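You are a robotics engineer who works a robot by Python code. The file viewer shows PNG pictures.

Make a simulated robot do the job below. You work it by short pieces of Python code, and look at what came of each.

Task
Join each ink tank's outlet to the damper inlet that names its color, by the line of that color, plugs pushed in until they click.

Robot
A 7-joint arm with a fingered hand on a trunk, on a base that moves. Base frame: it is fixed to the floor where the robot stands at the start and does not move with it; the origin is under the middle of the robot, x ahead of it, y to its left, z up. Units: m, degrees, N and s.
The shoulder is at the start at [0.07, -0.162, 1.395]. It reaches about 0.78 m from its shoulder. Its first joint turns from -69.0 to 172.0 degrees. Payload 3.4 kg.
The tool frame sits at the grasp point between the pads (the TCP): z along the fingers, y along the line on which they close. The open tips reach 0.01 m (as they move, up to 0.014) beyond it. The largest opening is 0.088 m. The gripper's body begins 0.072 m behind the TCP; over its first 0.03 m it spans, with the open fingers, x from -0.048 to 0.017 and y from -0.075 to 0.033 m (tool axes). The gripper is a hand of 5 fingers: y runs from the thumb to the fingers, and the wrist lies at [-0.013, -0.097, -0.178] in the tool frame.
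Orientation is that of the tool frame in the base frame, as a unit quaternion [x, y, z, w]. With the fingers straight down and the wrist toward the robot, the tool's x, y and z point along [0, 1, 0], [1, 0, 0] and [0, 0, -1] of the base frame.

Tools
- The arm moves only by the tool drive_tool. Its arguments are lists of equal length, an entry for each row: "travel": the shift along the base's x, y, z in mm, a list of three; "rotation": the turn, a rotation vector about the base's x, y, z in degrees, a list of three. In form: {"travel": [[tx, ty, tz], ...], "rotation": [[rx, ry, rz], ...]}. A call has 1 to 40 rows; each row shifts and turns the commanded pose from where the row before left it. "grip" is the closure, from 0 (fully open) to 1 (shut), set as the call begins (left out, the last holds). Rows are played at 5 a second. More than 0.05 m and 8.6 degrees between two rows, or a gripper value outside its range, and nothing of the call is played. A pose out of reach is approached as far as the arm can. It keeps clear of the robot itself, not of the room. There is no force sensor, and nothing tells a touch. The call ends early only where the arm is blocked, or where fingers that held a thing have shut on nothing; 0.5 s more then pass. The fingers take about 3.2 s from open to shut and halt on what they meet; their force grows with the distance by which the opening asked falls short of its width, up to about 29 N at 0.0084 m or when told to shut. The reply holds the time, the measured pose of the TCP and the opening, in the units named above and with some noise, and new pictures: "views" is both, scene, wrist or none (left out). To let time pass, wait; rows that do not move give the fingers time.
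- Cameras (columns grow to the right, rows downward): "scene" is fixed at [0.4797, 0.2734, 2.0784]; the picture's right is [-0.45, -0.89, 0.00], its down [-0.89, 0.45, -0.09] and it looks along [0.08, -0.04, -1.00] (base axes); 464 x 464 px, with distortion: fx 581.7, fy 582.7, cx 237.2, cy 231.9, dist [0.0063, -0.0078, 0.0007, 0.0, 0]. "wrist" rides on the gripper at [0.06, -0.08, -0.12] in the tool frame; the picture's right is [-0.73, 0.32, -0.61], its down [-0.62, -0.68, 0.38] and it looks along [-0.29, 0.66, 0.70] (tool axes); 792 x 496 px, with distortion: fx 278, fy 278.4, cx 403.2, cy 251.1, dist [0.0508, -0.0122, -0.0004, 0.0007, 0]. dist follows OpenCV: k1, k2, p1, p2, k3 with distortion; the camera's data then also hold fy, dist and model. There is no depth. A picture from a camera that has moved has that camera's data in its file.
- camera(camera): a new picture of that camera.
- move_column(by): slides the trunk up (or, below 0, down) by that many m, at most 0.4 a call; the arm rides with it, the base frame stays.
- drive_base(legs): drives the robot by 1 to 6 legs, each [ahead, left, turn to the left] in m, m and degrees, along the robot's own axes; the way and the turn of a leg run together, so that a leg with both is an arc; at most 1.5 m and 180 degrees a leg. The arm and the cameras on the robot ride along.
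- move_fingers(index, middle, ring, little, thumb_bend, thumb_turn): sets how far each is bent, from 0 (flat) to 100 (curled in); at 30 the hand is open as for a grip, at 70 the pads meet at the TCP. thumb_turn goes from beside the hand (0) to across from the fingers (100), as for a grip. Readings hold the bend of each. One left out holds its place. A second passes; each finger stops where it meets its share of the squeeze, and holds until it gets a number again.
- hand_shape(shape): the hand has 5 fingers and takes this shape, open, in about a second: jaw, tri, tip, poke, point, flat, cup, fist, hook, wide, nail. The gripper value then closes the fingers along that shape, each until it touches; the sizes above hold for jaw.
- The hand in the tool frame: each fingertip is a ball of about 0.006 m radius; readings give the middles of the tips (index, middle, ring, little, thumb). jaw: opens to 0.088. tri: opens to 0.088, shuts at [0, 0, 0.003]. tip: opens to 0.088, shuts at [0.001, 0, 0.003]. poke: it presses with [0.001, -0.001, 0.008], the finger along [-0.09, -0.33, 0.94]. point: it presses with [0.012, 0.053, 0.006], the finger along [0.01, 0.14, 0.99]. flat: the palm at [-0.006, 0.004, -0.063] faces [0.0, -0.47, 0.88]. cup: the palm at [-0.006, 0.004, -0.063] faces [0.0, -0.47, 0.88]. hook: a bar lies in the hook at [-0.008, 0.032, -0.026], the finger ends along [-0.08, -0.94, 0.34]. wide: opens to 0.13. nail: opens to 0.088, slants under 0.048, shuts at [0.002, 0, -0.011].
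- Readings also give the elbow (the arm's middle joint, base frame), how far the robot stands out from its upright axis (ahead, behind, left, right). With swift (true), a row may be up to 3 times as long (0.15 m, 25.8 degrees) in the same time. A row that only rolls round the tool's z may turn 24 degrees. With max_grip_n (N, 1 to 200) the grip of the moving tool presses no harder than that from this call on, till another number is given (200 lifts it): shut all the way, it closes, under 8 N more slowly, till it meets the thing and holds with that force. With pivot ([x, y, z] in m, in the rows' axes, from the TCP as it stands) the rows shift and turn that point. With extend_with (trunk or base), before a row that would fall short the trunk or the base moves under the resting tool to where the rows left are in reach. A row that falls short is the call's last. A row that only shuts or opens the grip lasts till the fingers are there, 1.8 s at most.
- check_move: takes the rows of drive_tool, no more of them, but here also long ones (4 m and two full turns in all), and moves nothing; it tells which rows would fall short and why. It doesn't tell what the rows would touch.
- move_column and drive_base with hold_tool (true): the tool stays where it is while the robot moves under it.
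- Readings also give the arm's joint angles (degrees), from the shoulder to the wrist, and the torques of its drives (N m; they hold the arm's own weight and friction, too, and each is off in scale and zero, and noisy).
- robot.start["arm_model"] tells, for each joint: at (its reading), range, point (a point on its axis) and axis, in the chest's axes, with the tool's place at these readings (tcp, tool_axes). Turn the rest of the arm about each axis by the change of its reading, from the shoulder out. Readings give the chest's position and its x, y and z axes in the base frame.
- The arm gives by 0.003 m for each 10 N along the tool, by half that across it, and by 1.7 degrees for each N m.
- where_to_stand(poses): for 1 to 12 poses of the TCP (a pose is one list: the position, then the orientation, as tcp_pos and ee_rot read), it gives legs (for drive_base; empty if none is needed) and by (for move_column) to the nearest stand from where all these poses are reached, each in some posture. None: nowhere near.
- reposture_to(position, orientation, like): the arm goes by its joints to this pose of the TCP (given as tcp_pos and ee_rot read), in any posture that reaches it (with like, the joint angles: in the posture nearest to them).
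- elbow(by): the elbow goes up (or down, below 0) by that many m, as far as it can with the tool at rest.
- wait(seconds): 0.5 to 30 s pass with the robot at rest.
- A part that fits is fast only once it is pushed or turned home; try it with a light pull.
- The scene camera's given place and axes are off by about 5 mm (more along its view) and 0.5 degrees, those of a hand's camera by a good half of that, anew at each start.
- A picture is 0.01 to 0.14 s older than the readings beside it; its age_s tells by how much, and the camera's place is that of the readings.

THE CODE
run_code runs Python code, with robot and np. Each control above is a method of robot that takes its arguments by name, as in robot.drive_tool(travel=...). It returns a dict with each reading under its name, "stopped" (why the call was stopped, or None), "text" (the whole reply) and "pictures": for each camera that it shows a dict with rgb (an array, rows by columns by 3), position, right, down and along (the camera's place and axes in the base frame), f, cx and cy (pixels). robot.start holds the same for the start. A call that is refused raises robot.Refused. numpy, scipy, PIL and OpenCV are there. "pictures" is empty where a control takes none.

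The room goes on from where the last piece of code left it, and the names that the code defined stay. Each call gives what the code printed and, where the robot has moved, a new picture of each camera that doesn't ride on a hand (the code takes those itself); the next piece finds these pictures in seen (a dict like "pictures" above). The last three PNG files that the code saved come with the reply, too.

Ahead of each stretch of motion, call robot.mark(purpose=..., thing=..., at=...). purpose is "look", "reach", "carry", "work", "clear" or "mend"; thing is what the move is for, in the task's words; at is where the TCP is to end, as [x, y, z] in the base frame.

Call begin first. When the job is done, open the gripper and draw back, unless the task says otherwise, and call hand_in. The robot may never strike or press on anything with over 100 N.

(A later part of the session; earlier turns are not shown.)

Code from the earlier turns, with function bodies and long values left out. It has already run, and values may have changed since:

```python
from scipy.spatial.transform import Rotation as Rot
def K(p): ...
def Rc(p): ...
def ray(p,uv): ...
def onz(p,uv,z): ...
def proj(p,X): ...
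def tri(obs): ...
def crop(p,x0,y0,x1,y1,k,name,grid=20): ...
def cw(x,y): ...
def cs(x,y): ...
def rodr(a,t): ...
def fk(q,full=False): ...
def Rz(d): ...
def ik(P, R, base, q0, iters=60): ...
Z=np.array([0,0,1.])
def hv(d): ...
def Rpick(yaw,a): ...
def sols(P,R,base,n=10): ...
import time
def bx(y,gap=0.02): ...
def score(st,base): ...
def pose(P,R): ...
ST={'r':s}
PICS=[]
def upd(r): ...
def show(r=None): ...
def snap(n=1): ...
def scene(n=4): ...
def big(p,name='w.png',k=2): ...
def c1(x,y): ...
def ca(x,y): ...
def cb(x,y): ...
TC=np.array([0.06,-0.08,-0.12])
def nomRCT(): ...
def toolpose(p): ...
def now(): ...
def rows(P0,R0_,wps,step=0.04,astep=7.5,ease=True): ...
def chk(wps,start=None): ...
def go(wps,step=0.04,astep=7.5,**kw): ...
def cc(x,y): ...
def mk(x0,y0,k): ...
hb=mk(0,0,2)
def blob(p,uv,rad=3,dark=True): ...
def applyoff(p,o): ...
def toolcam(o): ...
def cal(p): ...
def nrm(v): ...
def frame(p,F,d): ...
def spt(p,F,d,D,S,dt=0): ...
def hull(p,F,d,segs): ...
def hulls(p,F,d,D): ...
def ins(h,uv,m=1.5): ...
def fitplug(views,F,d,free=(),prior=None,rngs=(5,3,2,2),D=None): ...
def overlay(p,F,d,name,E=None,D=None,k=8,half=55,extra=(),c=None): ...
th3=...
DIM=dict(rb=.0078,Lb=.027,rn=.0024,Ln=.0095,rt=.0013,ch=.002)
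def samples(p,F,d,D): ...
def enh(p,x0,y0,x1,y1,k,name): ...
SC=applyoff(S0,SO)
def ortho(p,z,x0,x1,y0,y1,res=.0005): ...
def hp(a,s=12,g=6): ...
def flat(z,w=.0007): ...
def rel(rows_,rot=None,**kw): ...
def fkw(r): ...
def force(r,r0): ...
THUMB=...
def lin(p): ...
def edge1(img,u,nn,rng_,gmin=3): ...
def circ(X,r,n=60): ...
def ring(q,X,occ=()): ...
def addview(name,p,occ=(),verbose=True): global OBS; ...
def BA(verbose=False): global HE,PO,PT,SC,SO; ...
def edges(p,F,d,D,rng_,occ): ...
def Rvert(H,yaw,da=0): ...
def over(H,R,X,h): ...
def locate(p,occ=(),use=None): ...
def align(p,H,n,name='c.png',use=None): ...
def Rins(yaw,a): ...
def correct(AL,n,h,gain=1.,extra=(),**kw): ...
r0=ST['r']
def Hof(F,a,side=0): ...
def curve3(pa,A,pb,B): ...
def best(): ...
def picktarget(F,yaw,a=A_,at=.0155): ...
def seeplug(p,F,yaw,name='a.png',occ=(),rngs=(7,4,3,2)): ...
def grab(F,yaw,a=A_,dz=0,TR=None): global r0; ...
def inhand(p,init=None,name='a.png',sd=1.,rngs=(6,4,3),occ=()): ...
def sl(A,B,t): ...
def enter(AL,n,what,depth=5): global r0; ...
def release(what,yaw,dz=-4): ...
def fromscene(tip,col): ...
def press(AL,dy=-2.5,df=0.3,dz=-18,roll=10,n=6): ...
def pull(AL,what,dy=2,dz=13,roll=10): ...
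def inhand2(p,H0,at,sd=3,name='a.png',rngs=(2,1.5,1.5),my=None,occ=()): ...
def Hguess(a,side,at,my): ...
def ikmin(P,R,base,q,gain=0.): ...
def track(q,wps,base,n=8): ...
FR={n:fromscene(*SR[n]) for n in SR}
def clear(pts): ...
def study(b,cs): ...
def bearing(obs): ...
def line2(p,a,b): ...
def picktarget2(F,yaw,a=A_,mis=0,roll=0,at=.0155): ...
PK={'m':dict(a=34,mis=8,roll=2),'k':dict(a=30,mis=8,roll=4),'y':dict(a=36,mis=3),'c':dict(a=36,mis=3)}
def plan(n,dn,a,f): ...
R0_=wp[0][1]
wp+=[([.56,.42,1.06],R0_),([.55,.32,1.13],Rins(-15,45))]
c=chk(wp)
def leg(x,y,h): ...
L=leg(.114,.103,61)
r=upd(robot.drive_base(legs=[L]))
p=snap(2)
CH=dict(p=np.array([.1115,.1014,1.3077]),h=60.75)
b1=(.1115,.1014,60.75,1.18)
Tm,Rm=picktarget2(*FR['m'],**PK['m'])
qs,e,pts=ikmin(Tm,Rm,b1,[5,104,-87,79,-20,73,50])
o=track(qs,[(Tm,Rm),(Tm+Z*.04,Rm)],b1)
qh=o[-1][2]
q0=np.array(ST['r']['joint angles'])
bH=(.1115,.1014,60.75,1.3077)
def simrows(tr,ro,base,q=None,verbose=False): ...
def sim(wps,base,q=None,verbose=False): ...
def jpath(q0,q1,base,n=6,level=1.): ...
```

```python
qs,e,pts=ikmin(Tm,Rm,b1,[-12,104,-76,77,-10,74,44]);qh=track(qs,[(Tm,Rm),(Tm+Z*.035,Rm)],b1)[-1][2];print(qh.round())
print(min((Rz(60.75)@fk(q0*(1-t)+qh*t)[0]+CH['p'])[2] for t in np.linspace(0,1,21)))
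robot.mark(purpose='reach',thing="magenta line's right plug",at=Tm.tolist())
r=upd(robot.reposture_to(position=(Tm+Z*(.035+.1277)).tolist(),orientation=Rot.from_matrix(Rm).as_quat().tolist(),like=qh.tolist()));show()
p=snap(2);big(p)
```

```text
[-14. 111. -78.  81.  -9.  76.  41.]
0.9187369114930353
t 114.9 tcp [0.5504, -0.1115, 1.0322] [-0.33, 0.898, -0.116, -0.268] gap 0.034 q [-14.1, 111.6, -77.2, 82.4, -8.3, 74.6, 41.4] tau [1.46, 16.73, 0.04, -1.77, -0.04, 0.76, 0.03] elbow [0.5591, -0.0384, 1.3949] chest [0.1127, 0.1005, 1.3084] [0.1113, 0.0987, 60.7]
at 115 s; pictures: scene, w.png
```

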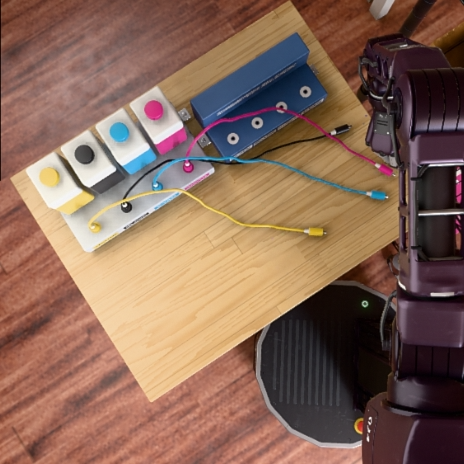

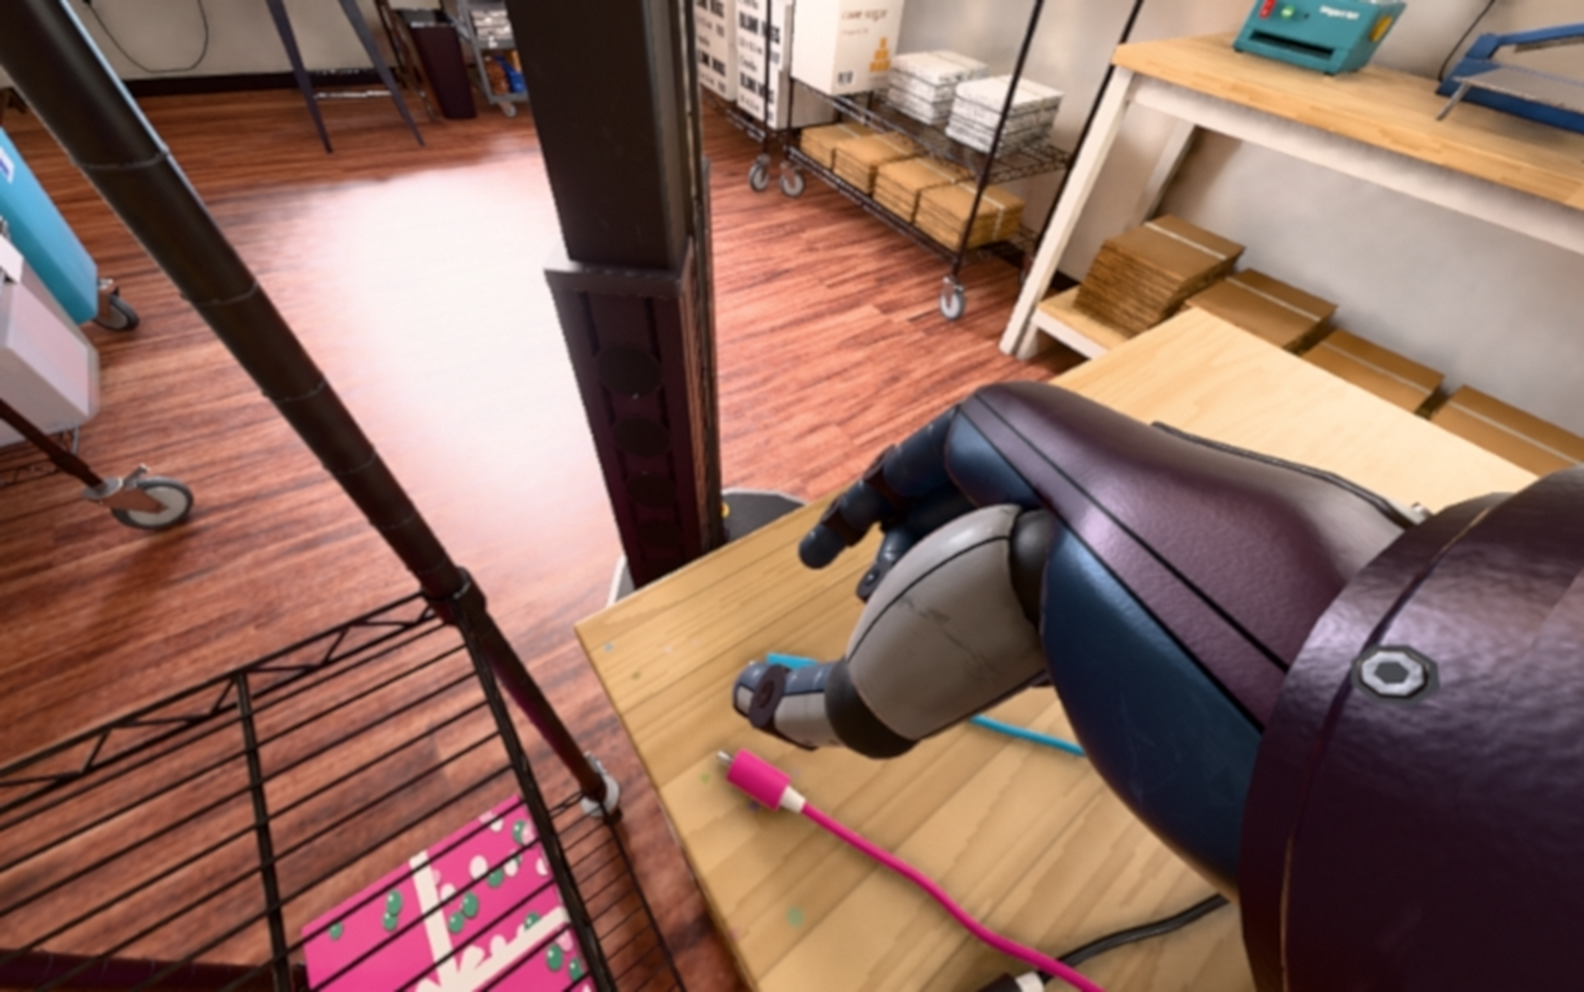

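```python
W23=p
for a,b in [(hb(609,648),cs(872,750)),(hb(636,676),cs(820,703)),(hb(795,916),cs(577,398))]: print(tri([(cal(p),a),(SC,b)]),onz(cal(p),a,.862)-onz(SC,b,.862))
r=upd(robot.move_column(by=-0.135));show();p=snap(3);big(p)
CH['p']=np.array([.112,.101,r['chest position'][2]]);b1=(.112,.101,60.75,r['chest position'][2])
F,yaw=seeplug(p,*FR['m'])
F2,d,D,E,e=fitplug([(cal(p),[th3]),(cal(W23),[])],F,hv(yaw));print(F2,d)
```

```text
(array([ 0.4433, -0.16  ,  0.8571]), [0.0, 0.0]) [ 0.0025 -0.0017 -0.    ]
(array([ 0.4662, -0.1519,  0.8566]), [0.0003, 0.0003]) [ 0.0022 -0.0024 -0.    ]
(array([ 0.6025, -0.1264,  0.856 ]), [0.0003, 0.0003]) [ 0.0014 -0.0024 -0.    ]
t 117.2 tcp [0.5507, -0.1132, 0.8976] [-0.33, 0.898, -0.117, -0.267] gap 0.034 q [-13.9, 111.8, -77.5, 82.6, -8.3, 74.4, 41.4] tau [0.67, 15.91, 0.45, -2.18, -0.17, 0.72, 0.08] elbow [0.5581, -0.0403, 1.2581] chest [0.1127, 0.0998, 1.1734] [0.1113, 0.0987, 60.7]
plug [ 0.5365 -0.1244  0.8697] -147.6 0.12 37
[ 0.5384 -0.125   0.873 ] [-0.8557 -0.5146 -0.0539]
at 117 s; pictures: scene, w.png, a.png
```

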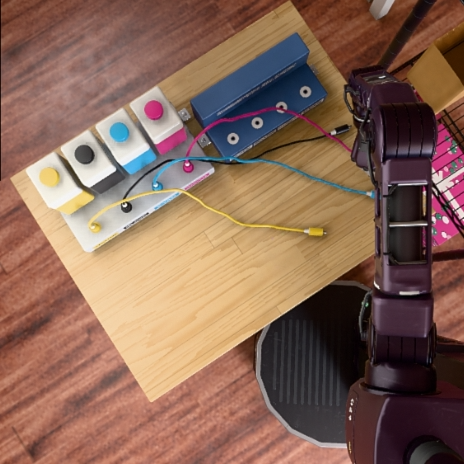

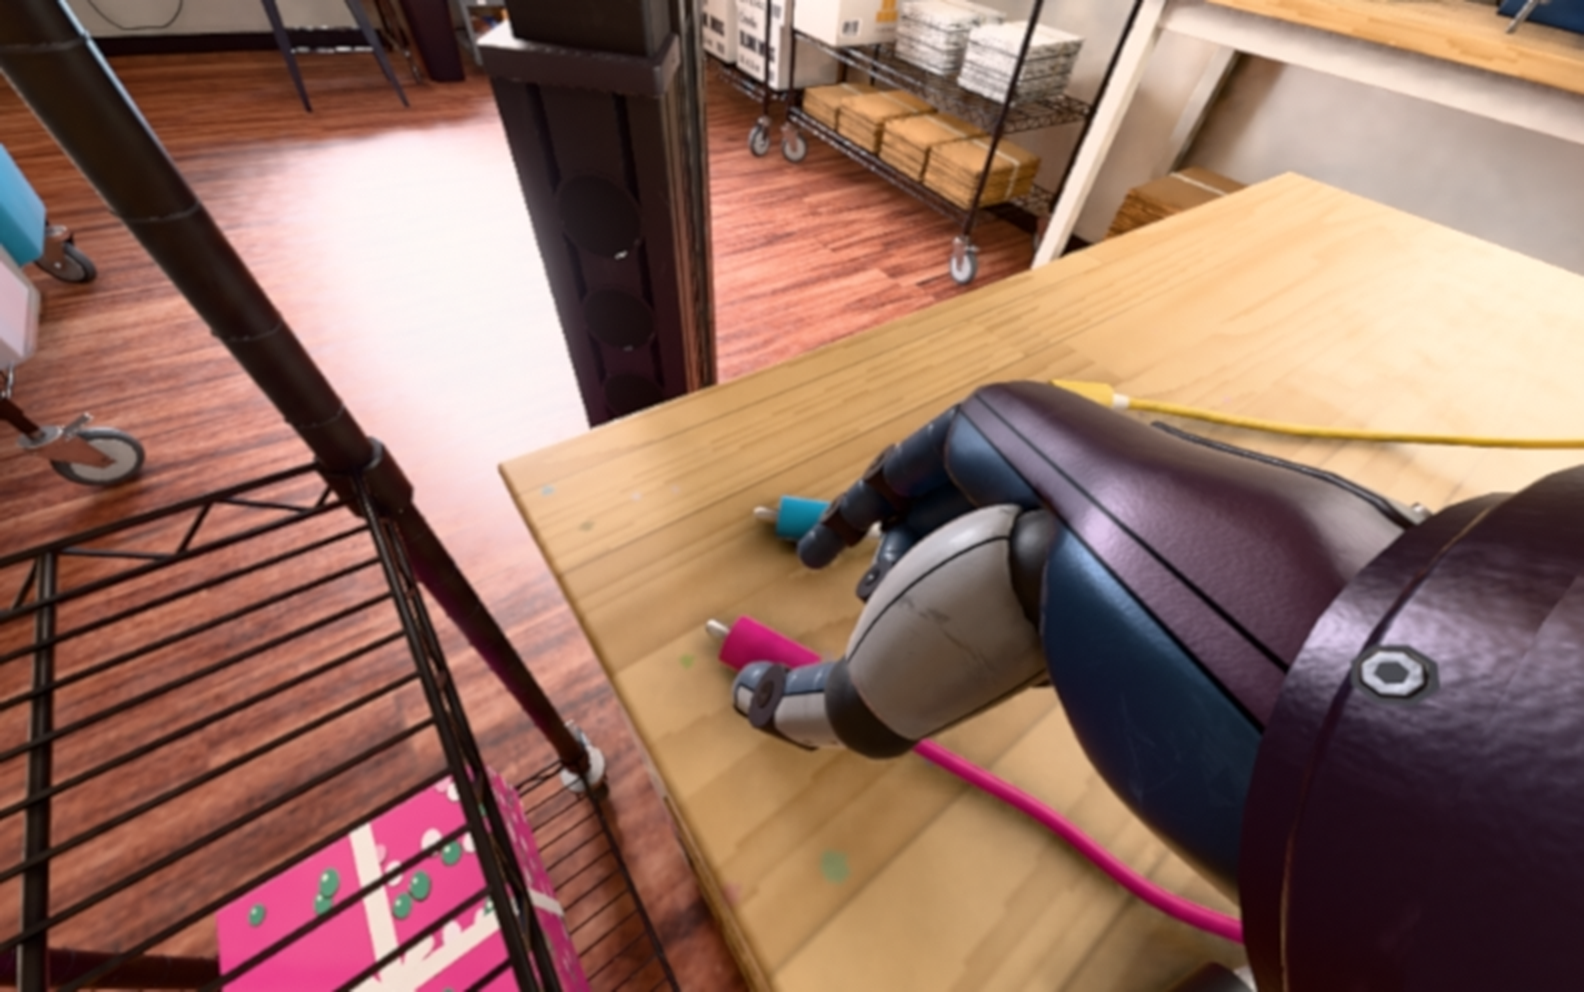

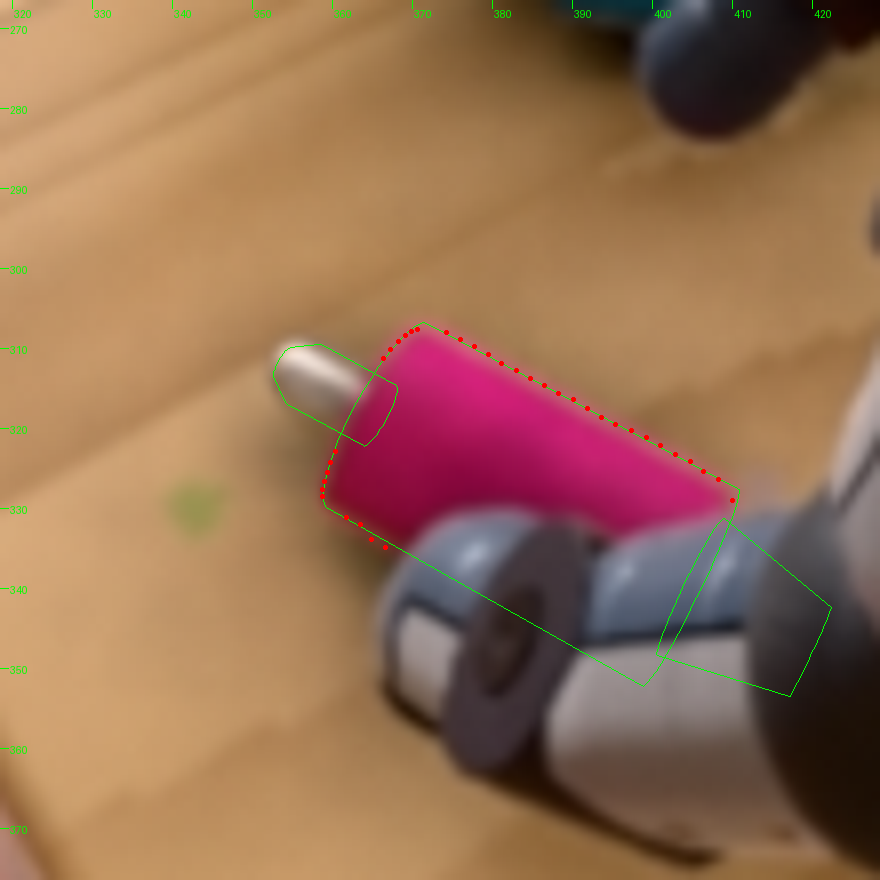

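```python
for a,b in [(hb(609,648),hb(547,491)),(hb(636,676),hb(587,526)),(hb(795,916),hb(834,866)),(hb(706,778),hb(686,661))]: print(tri([(cal(W23),a),(cal(p),b)]))
def grab2(F,yaw,pk):
    global r0
    r0=ST['r'];T,R=picktarget2(F,yaw,**pk);P,R0_=toolpose(PICS[-1]);P[2]=best()[0][2];t=(T-P)*1000;rv=np.degrees(Rot.from_matrix(R@R0_.T).as_rotvec())
    upd(robot.drive_tool(travel=[[t[0],t[1],t[2]*.4],[0,0,t[2]*.4],[0,0,t[2]*.2]],rotation=[rv.tolist(),[0,0,0],[0,0,0]]));f=force(ST['r'],r0);print(t,'force',f,ST['r']['tcp_pos'])
    for i in range(2):
        if f[2]<2.5:
            upd(robot.drive_tool(travel=[[0,0,-1.5]],rotation=[[0,0,0]]));f=force(ST['r'],r0);print('force',f,ST['r']['tcp_pos'])
    p=rel([[0,0,0]],grip=1.0,max_grip_n=7);print('force',force(ST['r'],r0));return p
T,R=picktarget2(F,yaw,**PK['m']);c=chk([(T,R)]);assert 'would fall short' not in c
p=go([(T+Z*.011,R)],step=.01);F,yaw=seeplug(p,F,yaw,'b.png')
p=grab2(F,yaw,PK['m']);H=inhand(p,Hguess(34,8,.0155,-.001),sd=10)
```

```text
(array([ 0.4474, -0.1597,  0.8646]), [0.0003, 0.0003])
(array([ 0.4698, -0.1517,  0.8646]), [0.0005, 0.0005])
(array([ 0.6029, -0.1277,  0.8691]), [0.0003, 0.0003])
(array([ 0.5354, -0.1395,  0.8666]), [0.0001, 0.0001])
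every row is in reach
fingertips at the last pose, as now bent (base frame): [[0.536, -0.098, 0.865], [0.574, -0.098, 0.897], [0.588, -0.09, 0.895], [0.597, -0.084, 0.894], [0.566, -0.133, 0.867]]
2 rows; err mm [ 1.8 -0.5 -1.6] deg [ 0.02 -0.05 -0.07]
t 118.0 tcp [0.5503, -0.1156, 0.8779] [-0.326, 0.899, -0.116, -0.268] gap 0.034 q [-14.3, 108.3, -76.8, 79.5, -8.7, 74.2, 41.9] tau [0.59, 16.05, 0.38, -2.15, -0.14, 0.8, 0.03] elbow [0.559, -0.0406, 1.2419] chest [0.1128, 0.0998, 1.1735] [0.1113, 0.0987, 60.7]
plug [ 0.5386 -0.1241  0.8697] -147.6 0.27 51
[ 0.3915  0.7833 -9.21  ] force [0.2412 0.3468 2.3442] [0.5531, -0.1126, 0.8705]
force [-0.3461  0.67    5.5116] [0.5528, -0.1126, 0.8704]
t 121.3 tcp [0.5513, -0.114, 0.8711] [-0.325, 0.899, -0.114, -0.27] gap 0.0134 q [-14.5, 106.6, -75.9, 78.2, -9.2, 74.3, 42.4] tau [0.89, 16.08, 0.47, -2.33, -0.12, -0.05, -0.02] elbow [0.5614, -0.0423, 1.2321] chest [0.1122, 0.1001, 1.1735] [0.1113, 0.0987, 60.7]
cam tcp [ 0.5511 -0.1118  0.8693] fk [ 0.5493 -0.1109  0.8719] tips [-0.0005, 0.0114, 0.0034] [-0.0005, -0.0125, 0.002] [64.0, 96.0, 98.0, 99.0, 63.0, 100.0]
force [-1.5935  0.8674  3.7799]
in hand F [14.7  1.1 10.7] a 36.3 side 7.0 pinch at 15.6 off [-0.  -0.2  0.1] my -0.6 e 0.07 39 rb 8.10 Lb 27.4
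at 121 s; pictures: scene, b.png, a.png
```

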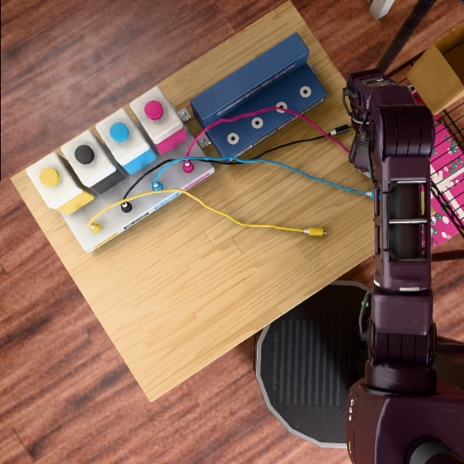

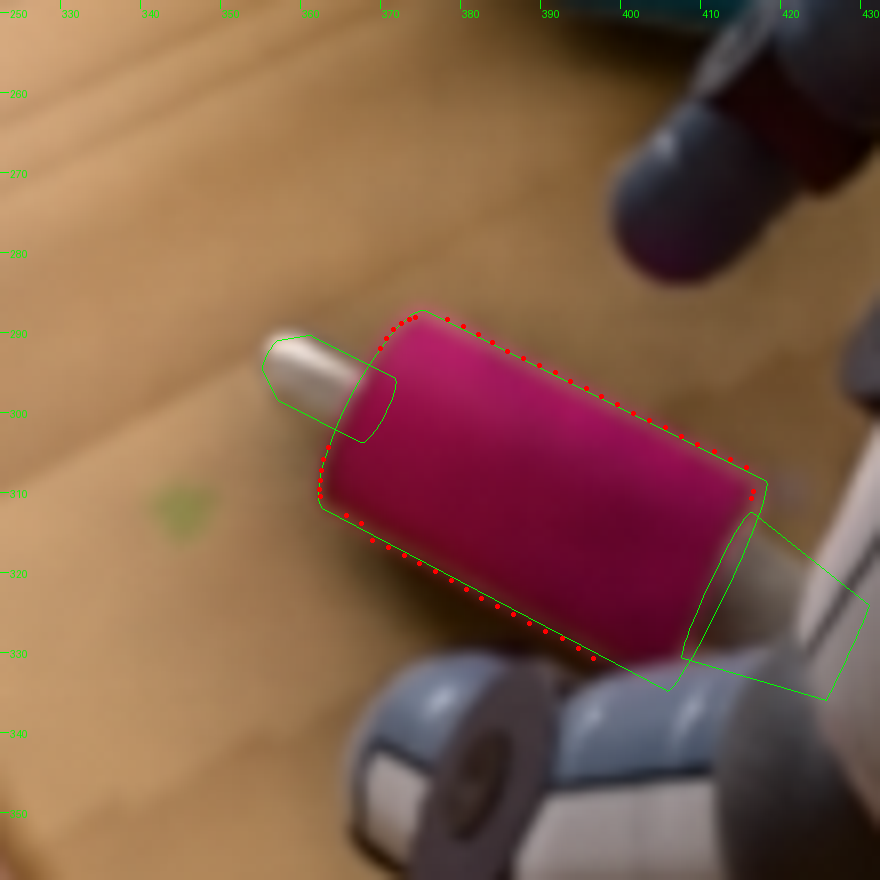

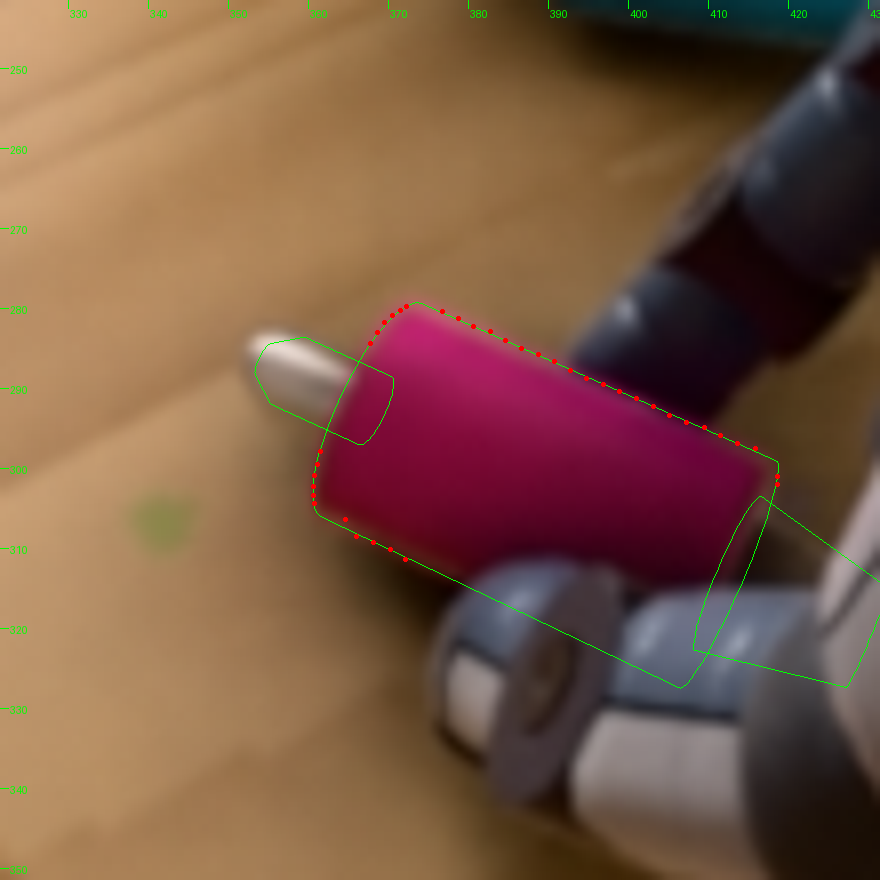

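```python
P,R=now()
def carry(dn,f,fr,mid,a=32,back=.035,up=.016):
    P,R=now();Re=Rins(f,a);Te=over(Hguess(a,2,.0155,-.0006),Re,PT[dn],0)
    return [(P+Z*.025,R),(np.array(mid),sl(R,Re,fr)),(Te-hv(f)*back+Z*up,Re)],[(Te+Z*.003,Re),(Te-Z*.02,Rot.from_rotvec(hv(f)*.17).as_matrix()@Re)]
for f in(-30,-15,0):
  for fr in(.35,.6,.85):
    for mid in([.60,-.03,.96],[.63,-.06,.95]):
        w,w2=carry('d3',f,fr,mid);print(f,fr,mid,end=' ');sim(w+w2,b1)
```

```text
-30 0.35 [0.6, -0.03, 0.96] margin 5.3 max step 13 end [  85.  119. -128.  117.  -30.  -47.   63.] elbow [ 0.46 -0.17  1.17] post 0.094 cam z 0.912
-30 0.35 [0.63, -0.06, 0.95] margin 5.3 max step 15 end [  92.  122. -130.  117.  -28.  -45.   57.] elbow [ 0.45 -0.18  1.15] post 0.093 cam z 0.912
-30 0.6 [0.6, -0.03, 0.96] margin 4.1 max step 14 end [ 101.  127. -132.  117.  -23.  -41.   46.] elbow [ 0.43 -0.18  1.12] post 0.093 cam z 0.912
-30 0.6 [0.63, -0.06, 0.95] margin 5.3 max step 16 end [ 107.  130. -133.  117.  -20.  -39.   39.] elbow [ 0.42 -0.18  1.1 ] post 0.093 cam z 0.912
-30 0.85 [0.6, -0.03, 0.96] margin -47.5 max step 15 end [  98.  125. -131.  117.  -25.  -42.   51.] elbow [ 0.44 -0.18  1.13] post 0.054 cam z 0.912
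-30 0.85 [0.63, -0.06, 0.95] margin -37.0 max step 13 end [ 110.  132. -133.  117.  -18.  -38.   34.] elbow [ 0.41 -0.18  1.09] post 0.047 cam z 0.912
-15 0.35 [0.6, -0.03, 0.96] margin 5.3 max step 15 end [ 111.  138. -128.  110.   -9.  -12.   17.] elbow [ 0.39 -0.19  1.08] post 0.094 cam z 0.912
-15 0.35 [0.63, -0.06, 0.95] margin 5.3 max step 16 end [ 112.  138. -128.  110.   -4.  -12.   12.] elbow [ 0.38 -0.19  1.08] post 0.092 cam z 0.912
-15 0.6 [0.6, -0.03, 0.96] margin 4.9 max step 15 end [ 113.  139. -128.  110.   -0.  -12.    7.] elbow [ 0.38 -0.19  1.07] post 0.093 cam z 0.912
-15 0.6 [0.63, -0.06, 0.95] margin 5.2 max step 18 end [ 114.  139. -128.  110.    4.  -12.    2.] elbow [ 0.38 -0.19  1.07] post 0.092 cam z 0.912
-15 0.85 [0.6, -0.03, 0.96] margin -67.2 max step 13 end [ 113.  139. -128.  110.    2.  -12.    5.] elbow [ 0.38 -0.19  1.07] post 0.045 cam z 0.912
-15 0.85 [0.63, -0.06, 0.95] margin -28.3 max step 12 end [ 116.  140. -127.  110.   12.  -12.   -7.] elbow [ 0.38 -0.19  1.06] post 0.045 cam z 0.912
0 0.35 [0.6, -0.03, 0.96] margin 5.2 max step 15 end [ 102.  133. -126.  101.   17.   12.   -7.] elbow [ 0.4  -0.2   1.12] post 0.094 cam z 0.912
0 0.35 [0.63, -0.06, 0.95] margin 5.2 max step 17 end [ 101.  132. -127.  101.   24.   12.  -13.] elbow [ 0.41 -0.2   1.12] post 0.091 cam z 0.912
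0 0.6 [0.6, -0.03, 0.96] margin 5.2 max step 16 end [ 101.  132. -127.  101.   25.   12.  -14.] elbow [ 0.41 -0.19  1.12] post 0.093 cam z 0.912
0 0.6 [0.63, -0.06, 0.95] margin 5.2 max step 17 end [ 100.  132. -127.  101.   30.   13.  -19.] elbow [ 0.41 -0.19  1.13] post 0.092 cam z 0.912
0 0.85 [0.6, -0.03, 0.96] margin -12.8 max step 11 end [  95.  129. -127.  101.   48.   16.  -33.] elbow [ 0.42 -0.19  1.14] post 0.061 cam z 0.912
0 0.85 [0.63, -0.06, 0.95] margin 3.2 max step 14 end [  95.  130. -127.  101.   46.   15.  -32.] elbow [ 0.42 -0.19  1.14] post 0.081 cam z 0.912
at 121 s; pictures: none, as the robot has not moved
```

```python
w,w2=carry('d3',-27,.3,[.59,-.02,.96]);sim(w+w2,b1);c=chk(w+w2);assert 'would fall short' not in c
robot.mark(purpose='carry',thing="magenta line's right plug to the MAGENTA damper inlet",at=w2[0][0].tolist())
p=go(w,max_grip_n=18);time.sleep(.5);p=snap(2);big(p);print(ST['r']['fingertips'][0],ST['r']['fingertips'][4]);H=inhand(p,H,sd=10);AL=align(p,H,'d3',use=['d1','d2','d3','d4'])
```

```text
margin 5.3 max step 12 end [  91.  123. -129.  116.  -31.  -40.   59.] elbow [ 0.45 -0.18  1.15] post 0.094 cam z 0.912
every row is in reach
fingertips at the last pose, as now bent (base frame): [[0.766, 0.034, 0.913], [0.725, 0.033, 0.941], [0.725, 0.027, 0.955], [0.724, 0.024, 0.965], [0.755, 0.013, 0.909]]
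16 rows; err mm [ 2.1 -2.  -1.2] deg [ 0.02  0.12 -0.36]
t 124.9 tcp [0.7275, 0.0397, 0.9495] [0.206, 0.85, -0.115, 0.471] gap 0.0133 q [73.1, 122.0, -111.7, 129.2, -11.1, -50.0, 44.0] tau [-0.55, 3.88, 4.41, 1.05, -0.53, -0.19, 0.09] elbow [0.4585, -0.1723, 1.2057] chest [0.1126, 0.0997, 1.1735] [0.1113, 0.0987, 60.7]
[0.0003, 0.01, 0.0026] [0.0013, -0.0115, 0.0018]
in hand F [16.7  1.   8.6] a 26.1 side 6.5 pinch at 16.3 off [-0.  -0.1  0. ] my -0.7 e 0.07 40 rb 8.16 Lb 28.2
rings ['d1', 'd2', 'd3', 'd4'] corr [ 0.83 -1.01 -0.26] [ 0.05  0.02 -0.03] res [ 0.   -0.12 -0.05  0.06 -0.01  0.04  0.08 -0.02]
tip - socket mm [-31.   18.1  14.5] lean deg [-2.4  8.4]
at 126 s; pictures: scene, w.png, a.png, c.png
```

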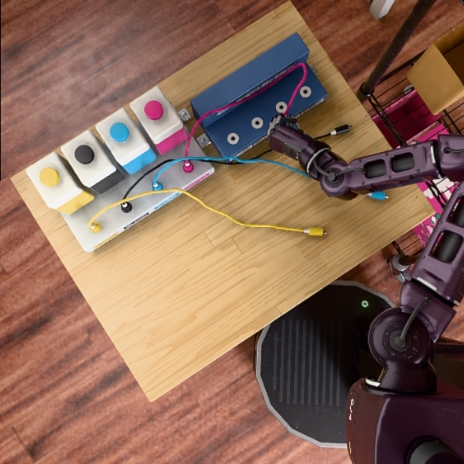

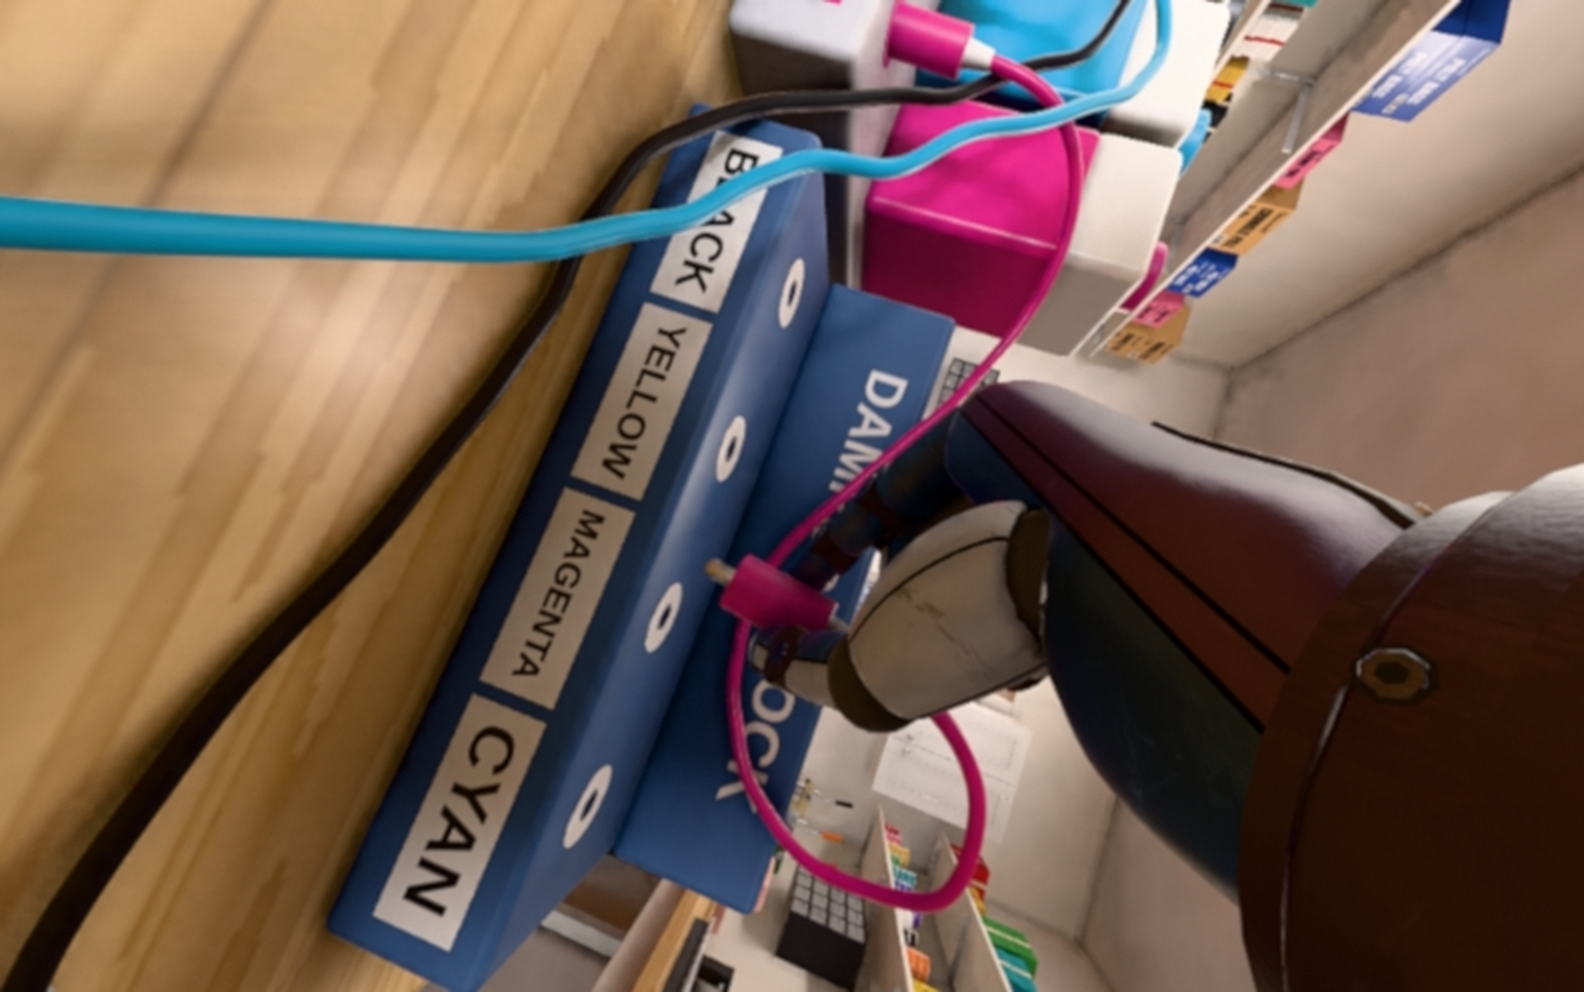

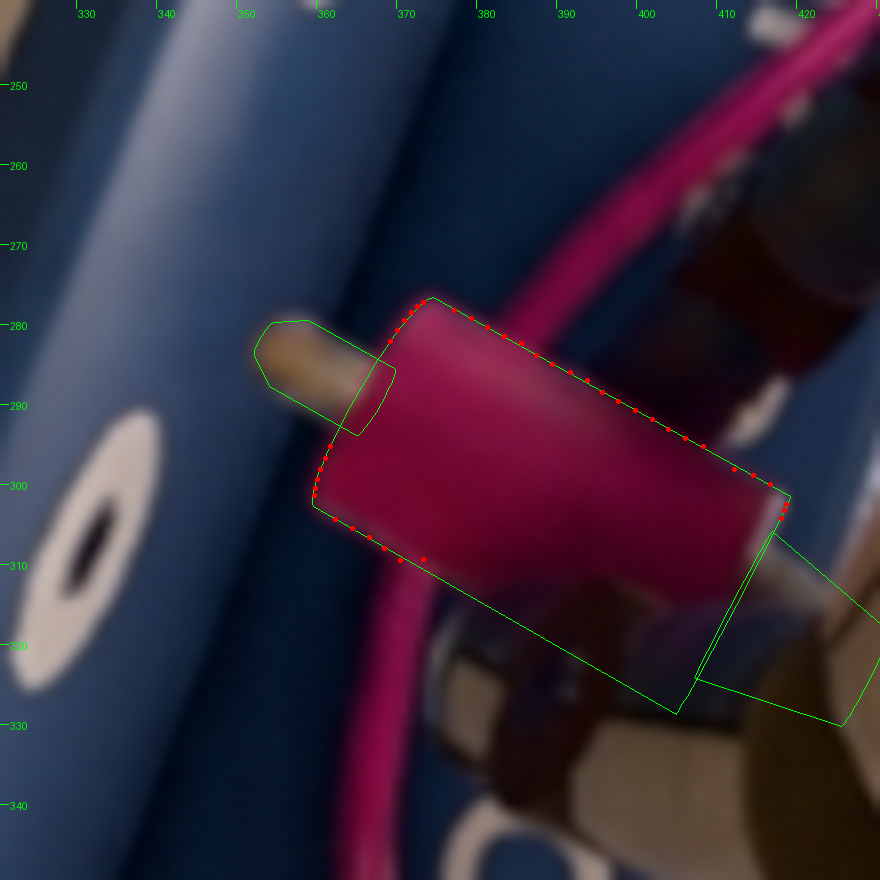

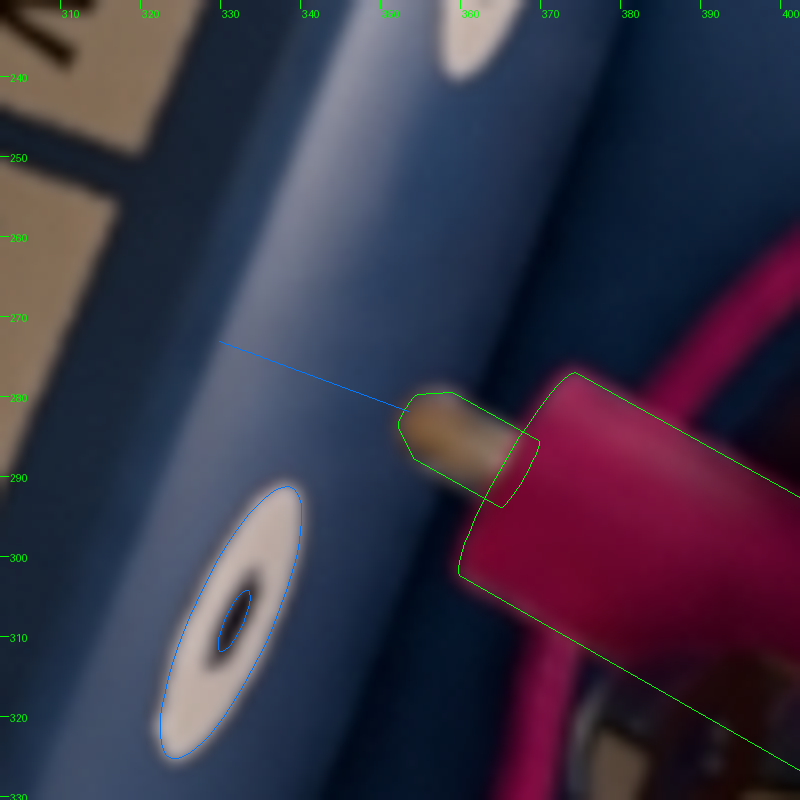

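```python
DU=['d1','d2','d3','d4']
R=Rvert(Hguess(28,3,.016,0),-27);T=over(H,R,PT['d3'],.0045)+(toolpose(p)[0]-AL[0]);sim([(T,R)],b1)
p=go([(T,R)],step=.014);time.sleep(.5);p=snap(2);big(p);print(ST['r']['fingertips'][0],ST['r']['fingertips'][4]);H=inhand(p,H,sd=10);AL=align(p,H,'d3',use=DU)
```

```text
margin 16.2 max step 5 end [  74.  119. -114.  120.  -15.  -46.   44.] elbow [ 0.47 -0.16  1.2 ] post 0.183 cam z 0.945
3 rows; err mm [-0.2  0.8 -0.5] deg [0.29 0.1  0.38]
t 127.2 tcp [0.757, 0.0254, 0.9367] [0.186, 0.837, -0.138, 0.495] gap 0.0137 q [73.1, 119.3, -113.5, 121.5, -14.7, -47.0, 44.1] tau [-0.25, 4.21, 4.51, 0.85, -0.48, -0.13, 0.09] elbow [0.4704, -0.1628, 1.201] chest [0.1126, 0.0995, 1.1735] [0.1113, 0.0987, 60.7]
[0.0003, 0.01, 0.0026] [0.0013, -0.0115, 0.0018]
in hand F [18.3 -2.4  3.9] a 8.8 side -6.0 pinch at 16.3 off [ 0.   0.1 -0. ] my -0.7 e 0.06 41 rb 7.97 Lb 26.3
rings ['d1', 'd2', 'd3', 'd4'] corr [ 0.84 -0.44 -0.87] [ 0.    0.01 -0.  ] res [-0.01  0.03  0.03 -0.1   0.01 -0.01 -0.01  0.05]
tip - socket mm [-9.8 -1.1  5.8] lean deg [-20.7   0.8]
at 127 s; pictures: scene, w.png, a.png, c.png
```

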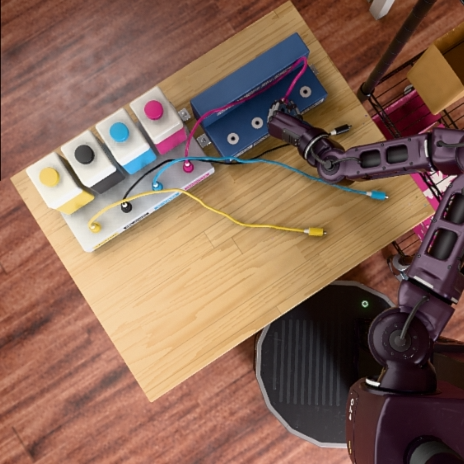

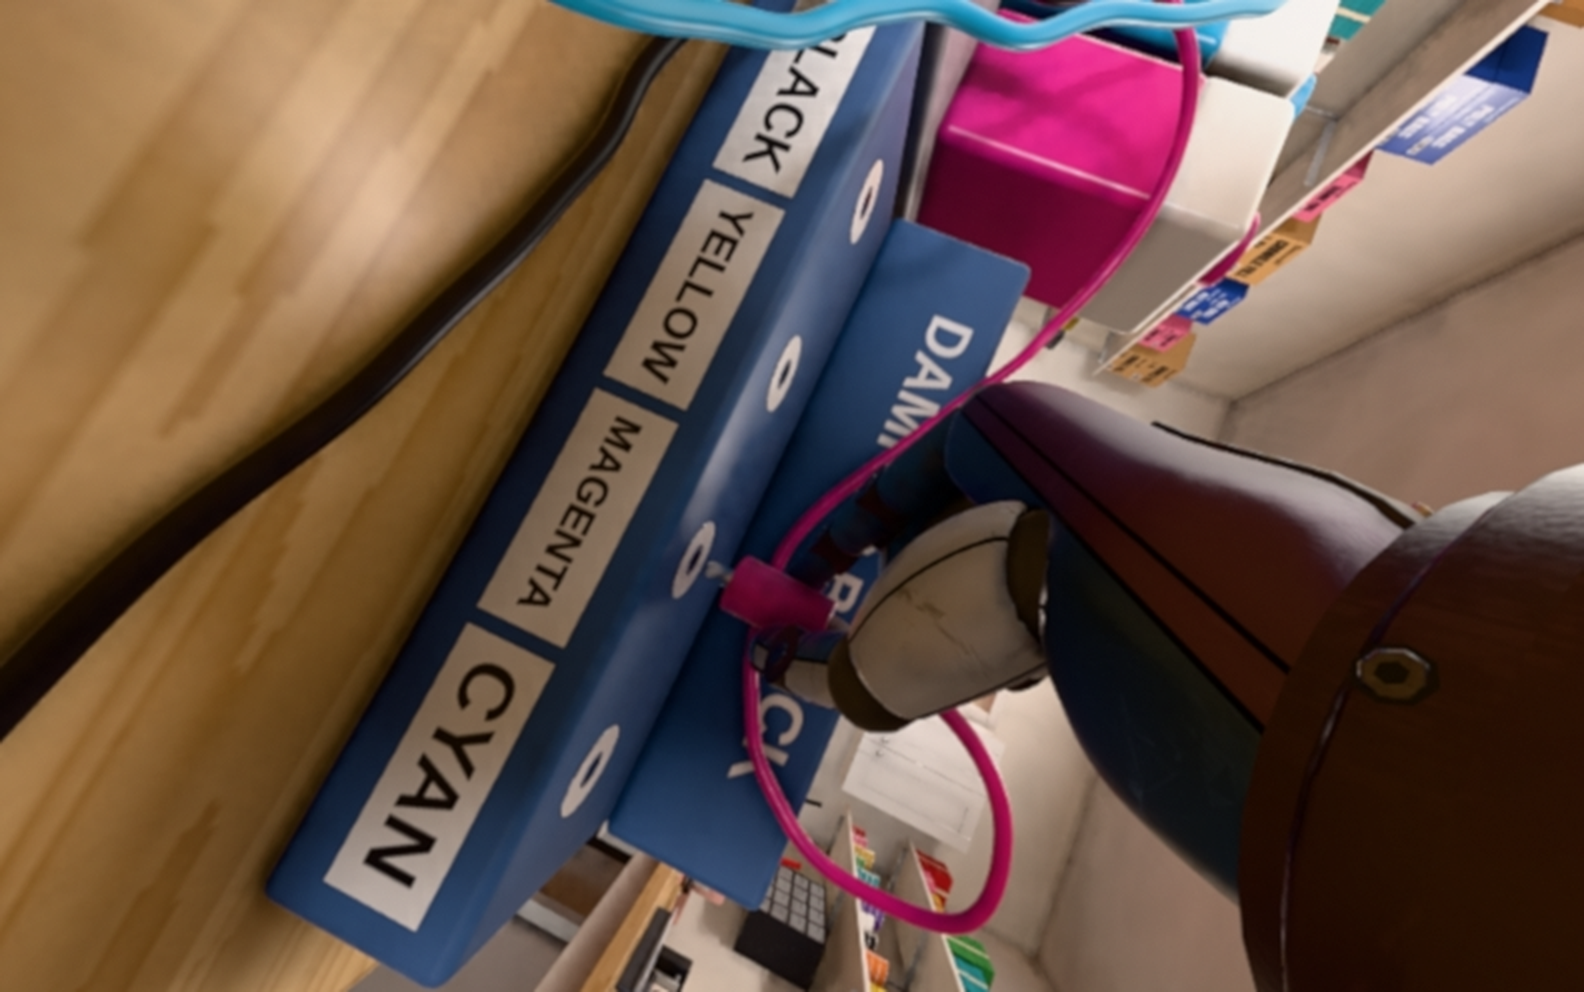

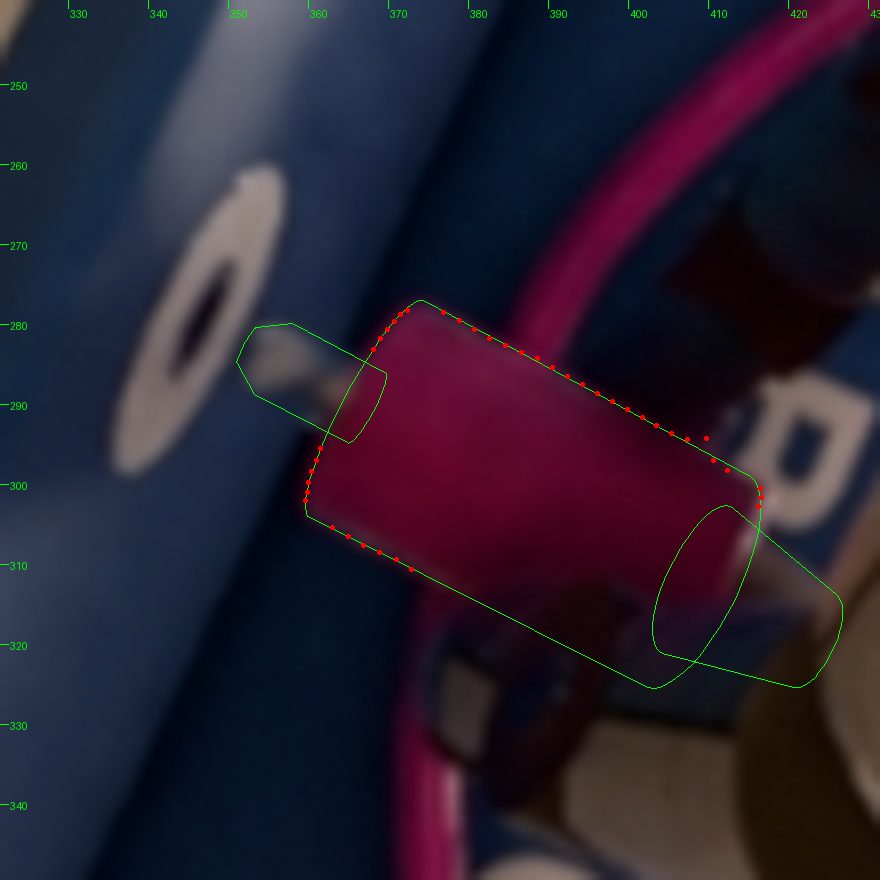

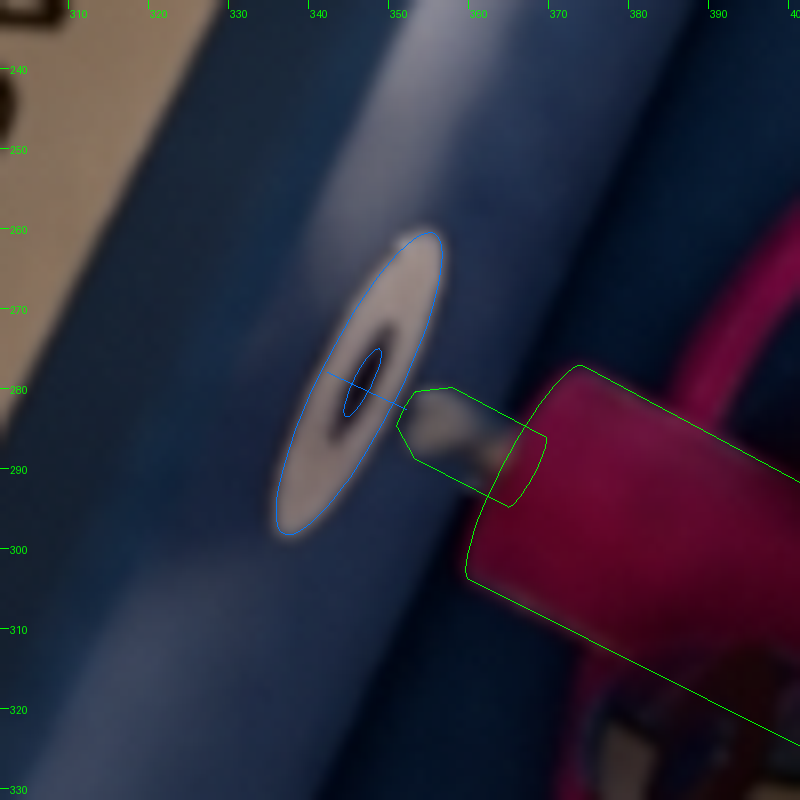

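```python
def inhand2(p,H0,at,sd=1.5,name='a.png',rngs=(3,2,1.5),my=None,occ=(),side=None):
    q=toolcam(HE);q['rgb']=p['rgb'];my=p['tips'][[0,4]].mean(0)[1] if my is None else my;m=np.array([.0022,my,.0014]);s0=H0[1][1] if side is None else np.radians(side)
    def pr(F,d):
        v=m-F;s_=-v@d;v=v-d*(v@d);return np.r_[np.tile(np.r_[v/np.array([.0006,.0007,.0006]),(d[1]-s0)/np.radians(sd),(s_-at)/.0005]/2,8)]
    F,d,D,E,e=fitplug([(q,[THUMB]+list(occ))],H0[0],H0[1],prior=pr,rngs=rngs)
    print('in hand F',(F*1000).round(1),'a %.1f side %.1f pinch at %.1f'%(np.degrees(np.arctan2(d[2],d[0])),np.degrees(np.arcsin(d[1])),(F-m)@d*1000),'e %.2f'%e,len(E[0]))
    overlay(q,F,d,name,E[0],D);return F,d
DIM.update(rb=.008,Lb=.0275)
p=snap(3);H=inhand2(p,Hguess(27,6,.0158,-.0007),.0158);AL=align(p,H,'d3',use=DU)
```

```text
in hand F [16.7  0.6  8.5] a 27.7 side 5.6 pinch at 16.2 e 0.12 41
rings ['d1', 'd2', 'd3', 'd4'] corr [ 0.84 -0.44 -0.88] [ 0.    0.01 -0.  ] res [-0.01  0.03  0.03 -0.1   0.01 -0.01 -0.01  0.05]
tip - socket mm [-0.8 -0.4  4.2] lean deg [0.8 2.7]
at 127 s; pictures: a.png, c.png
```

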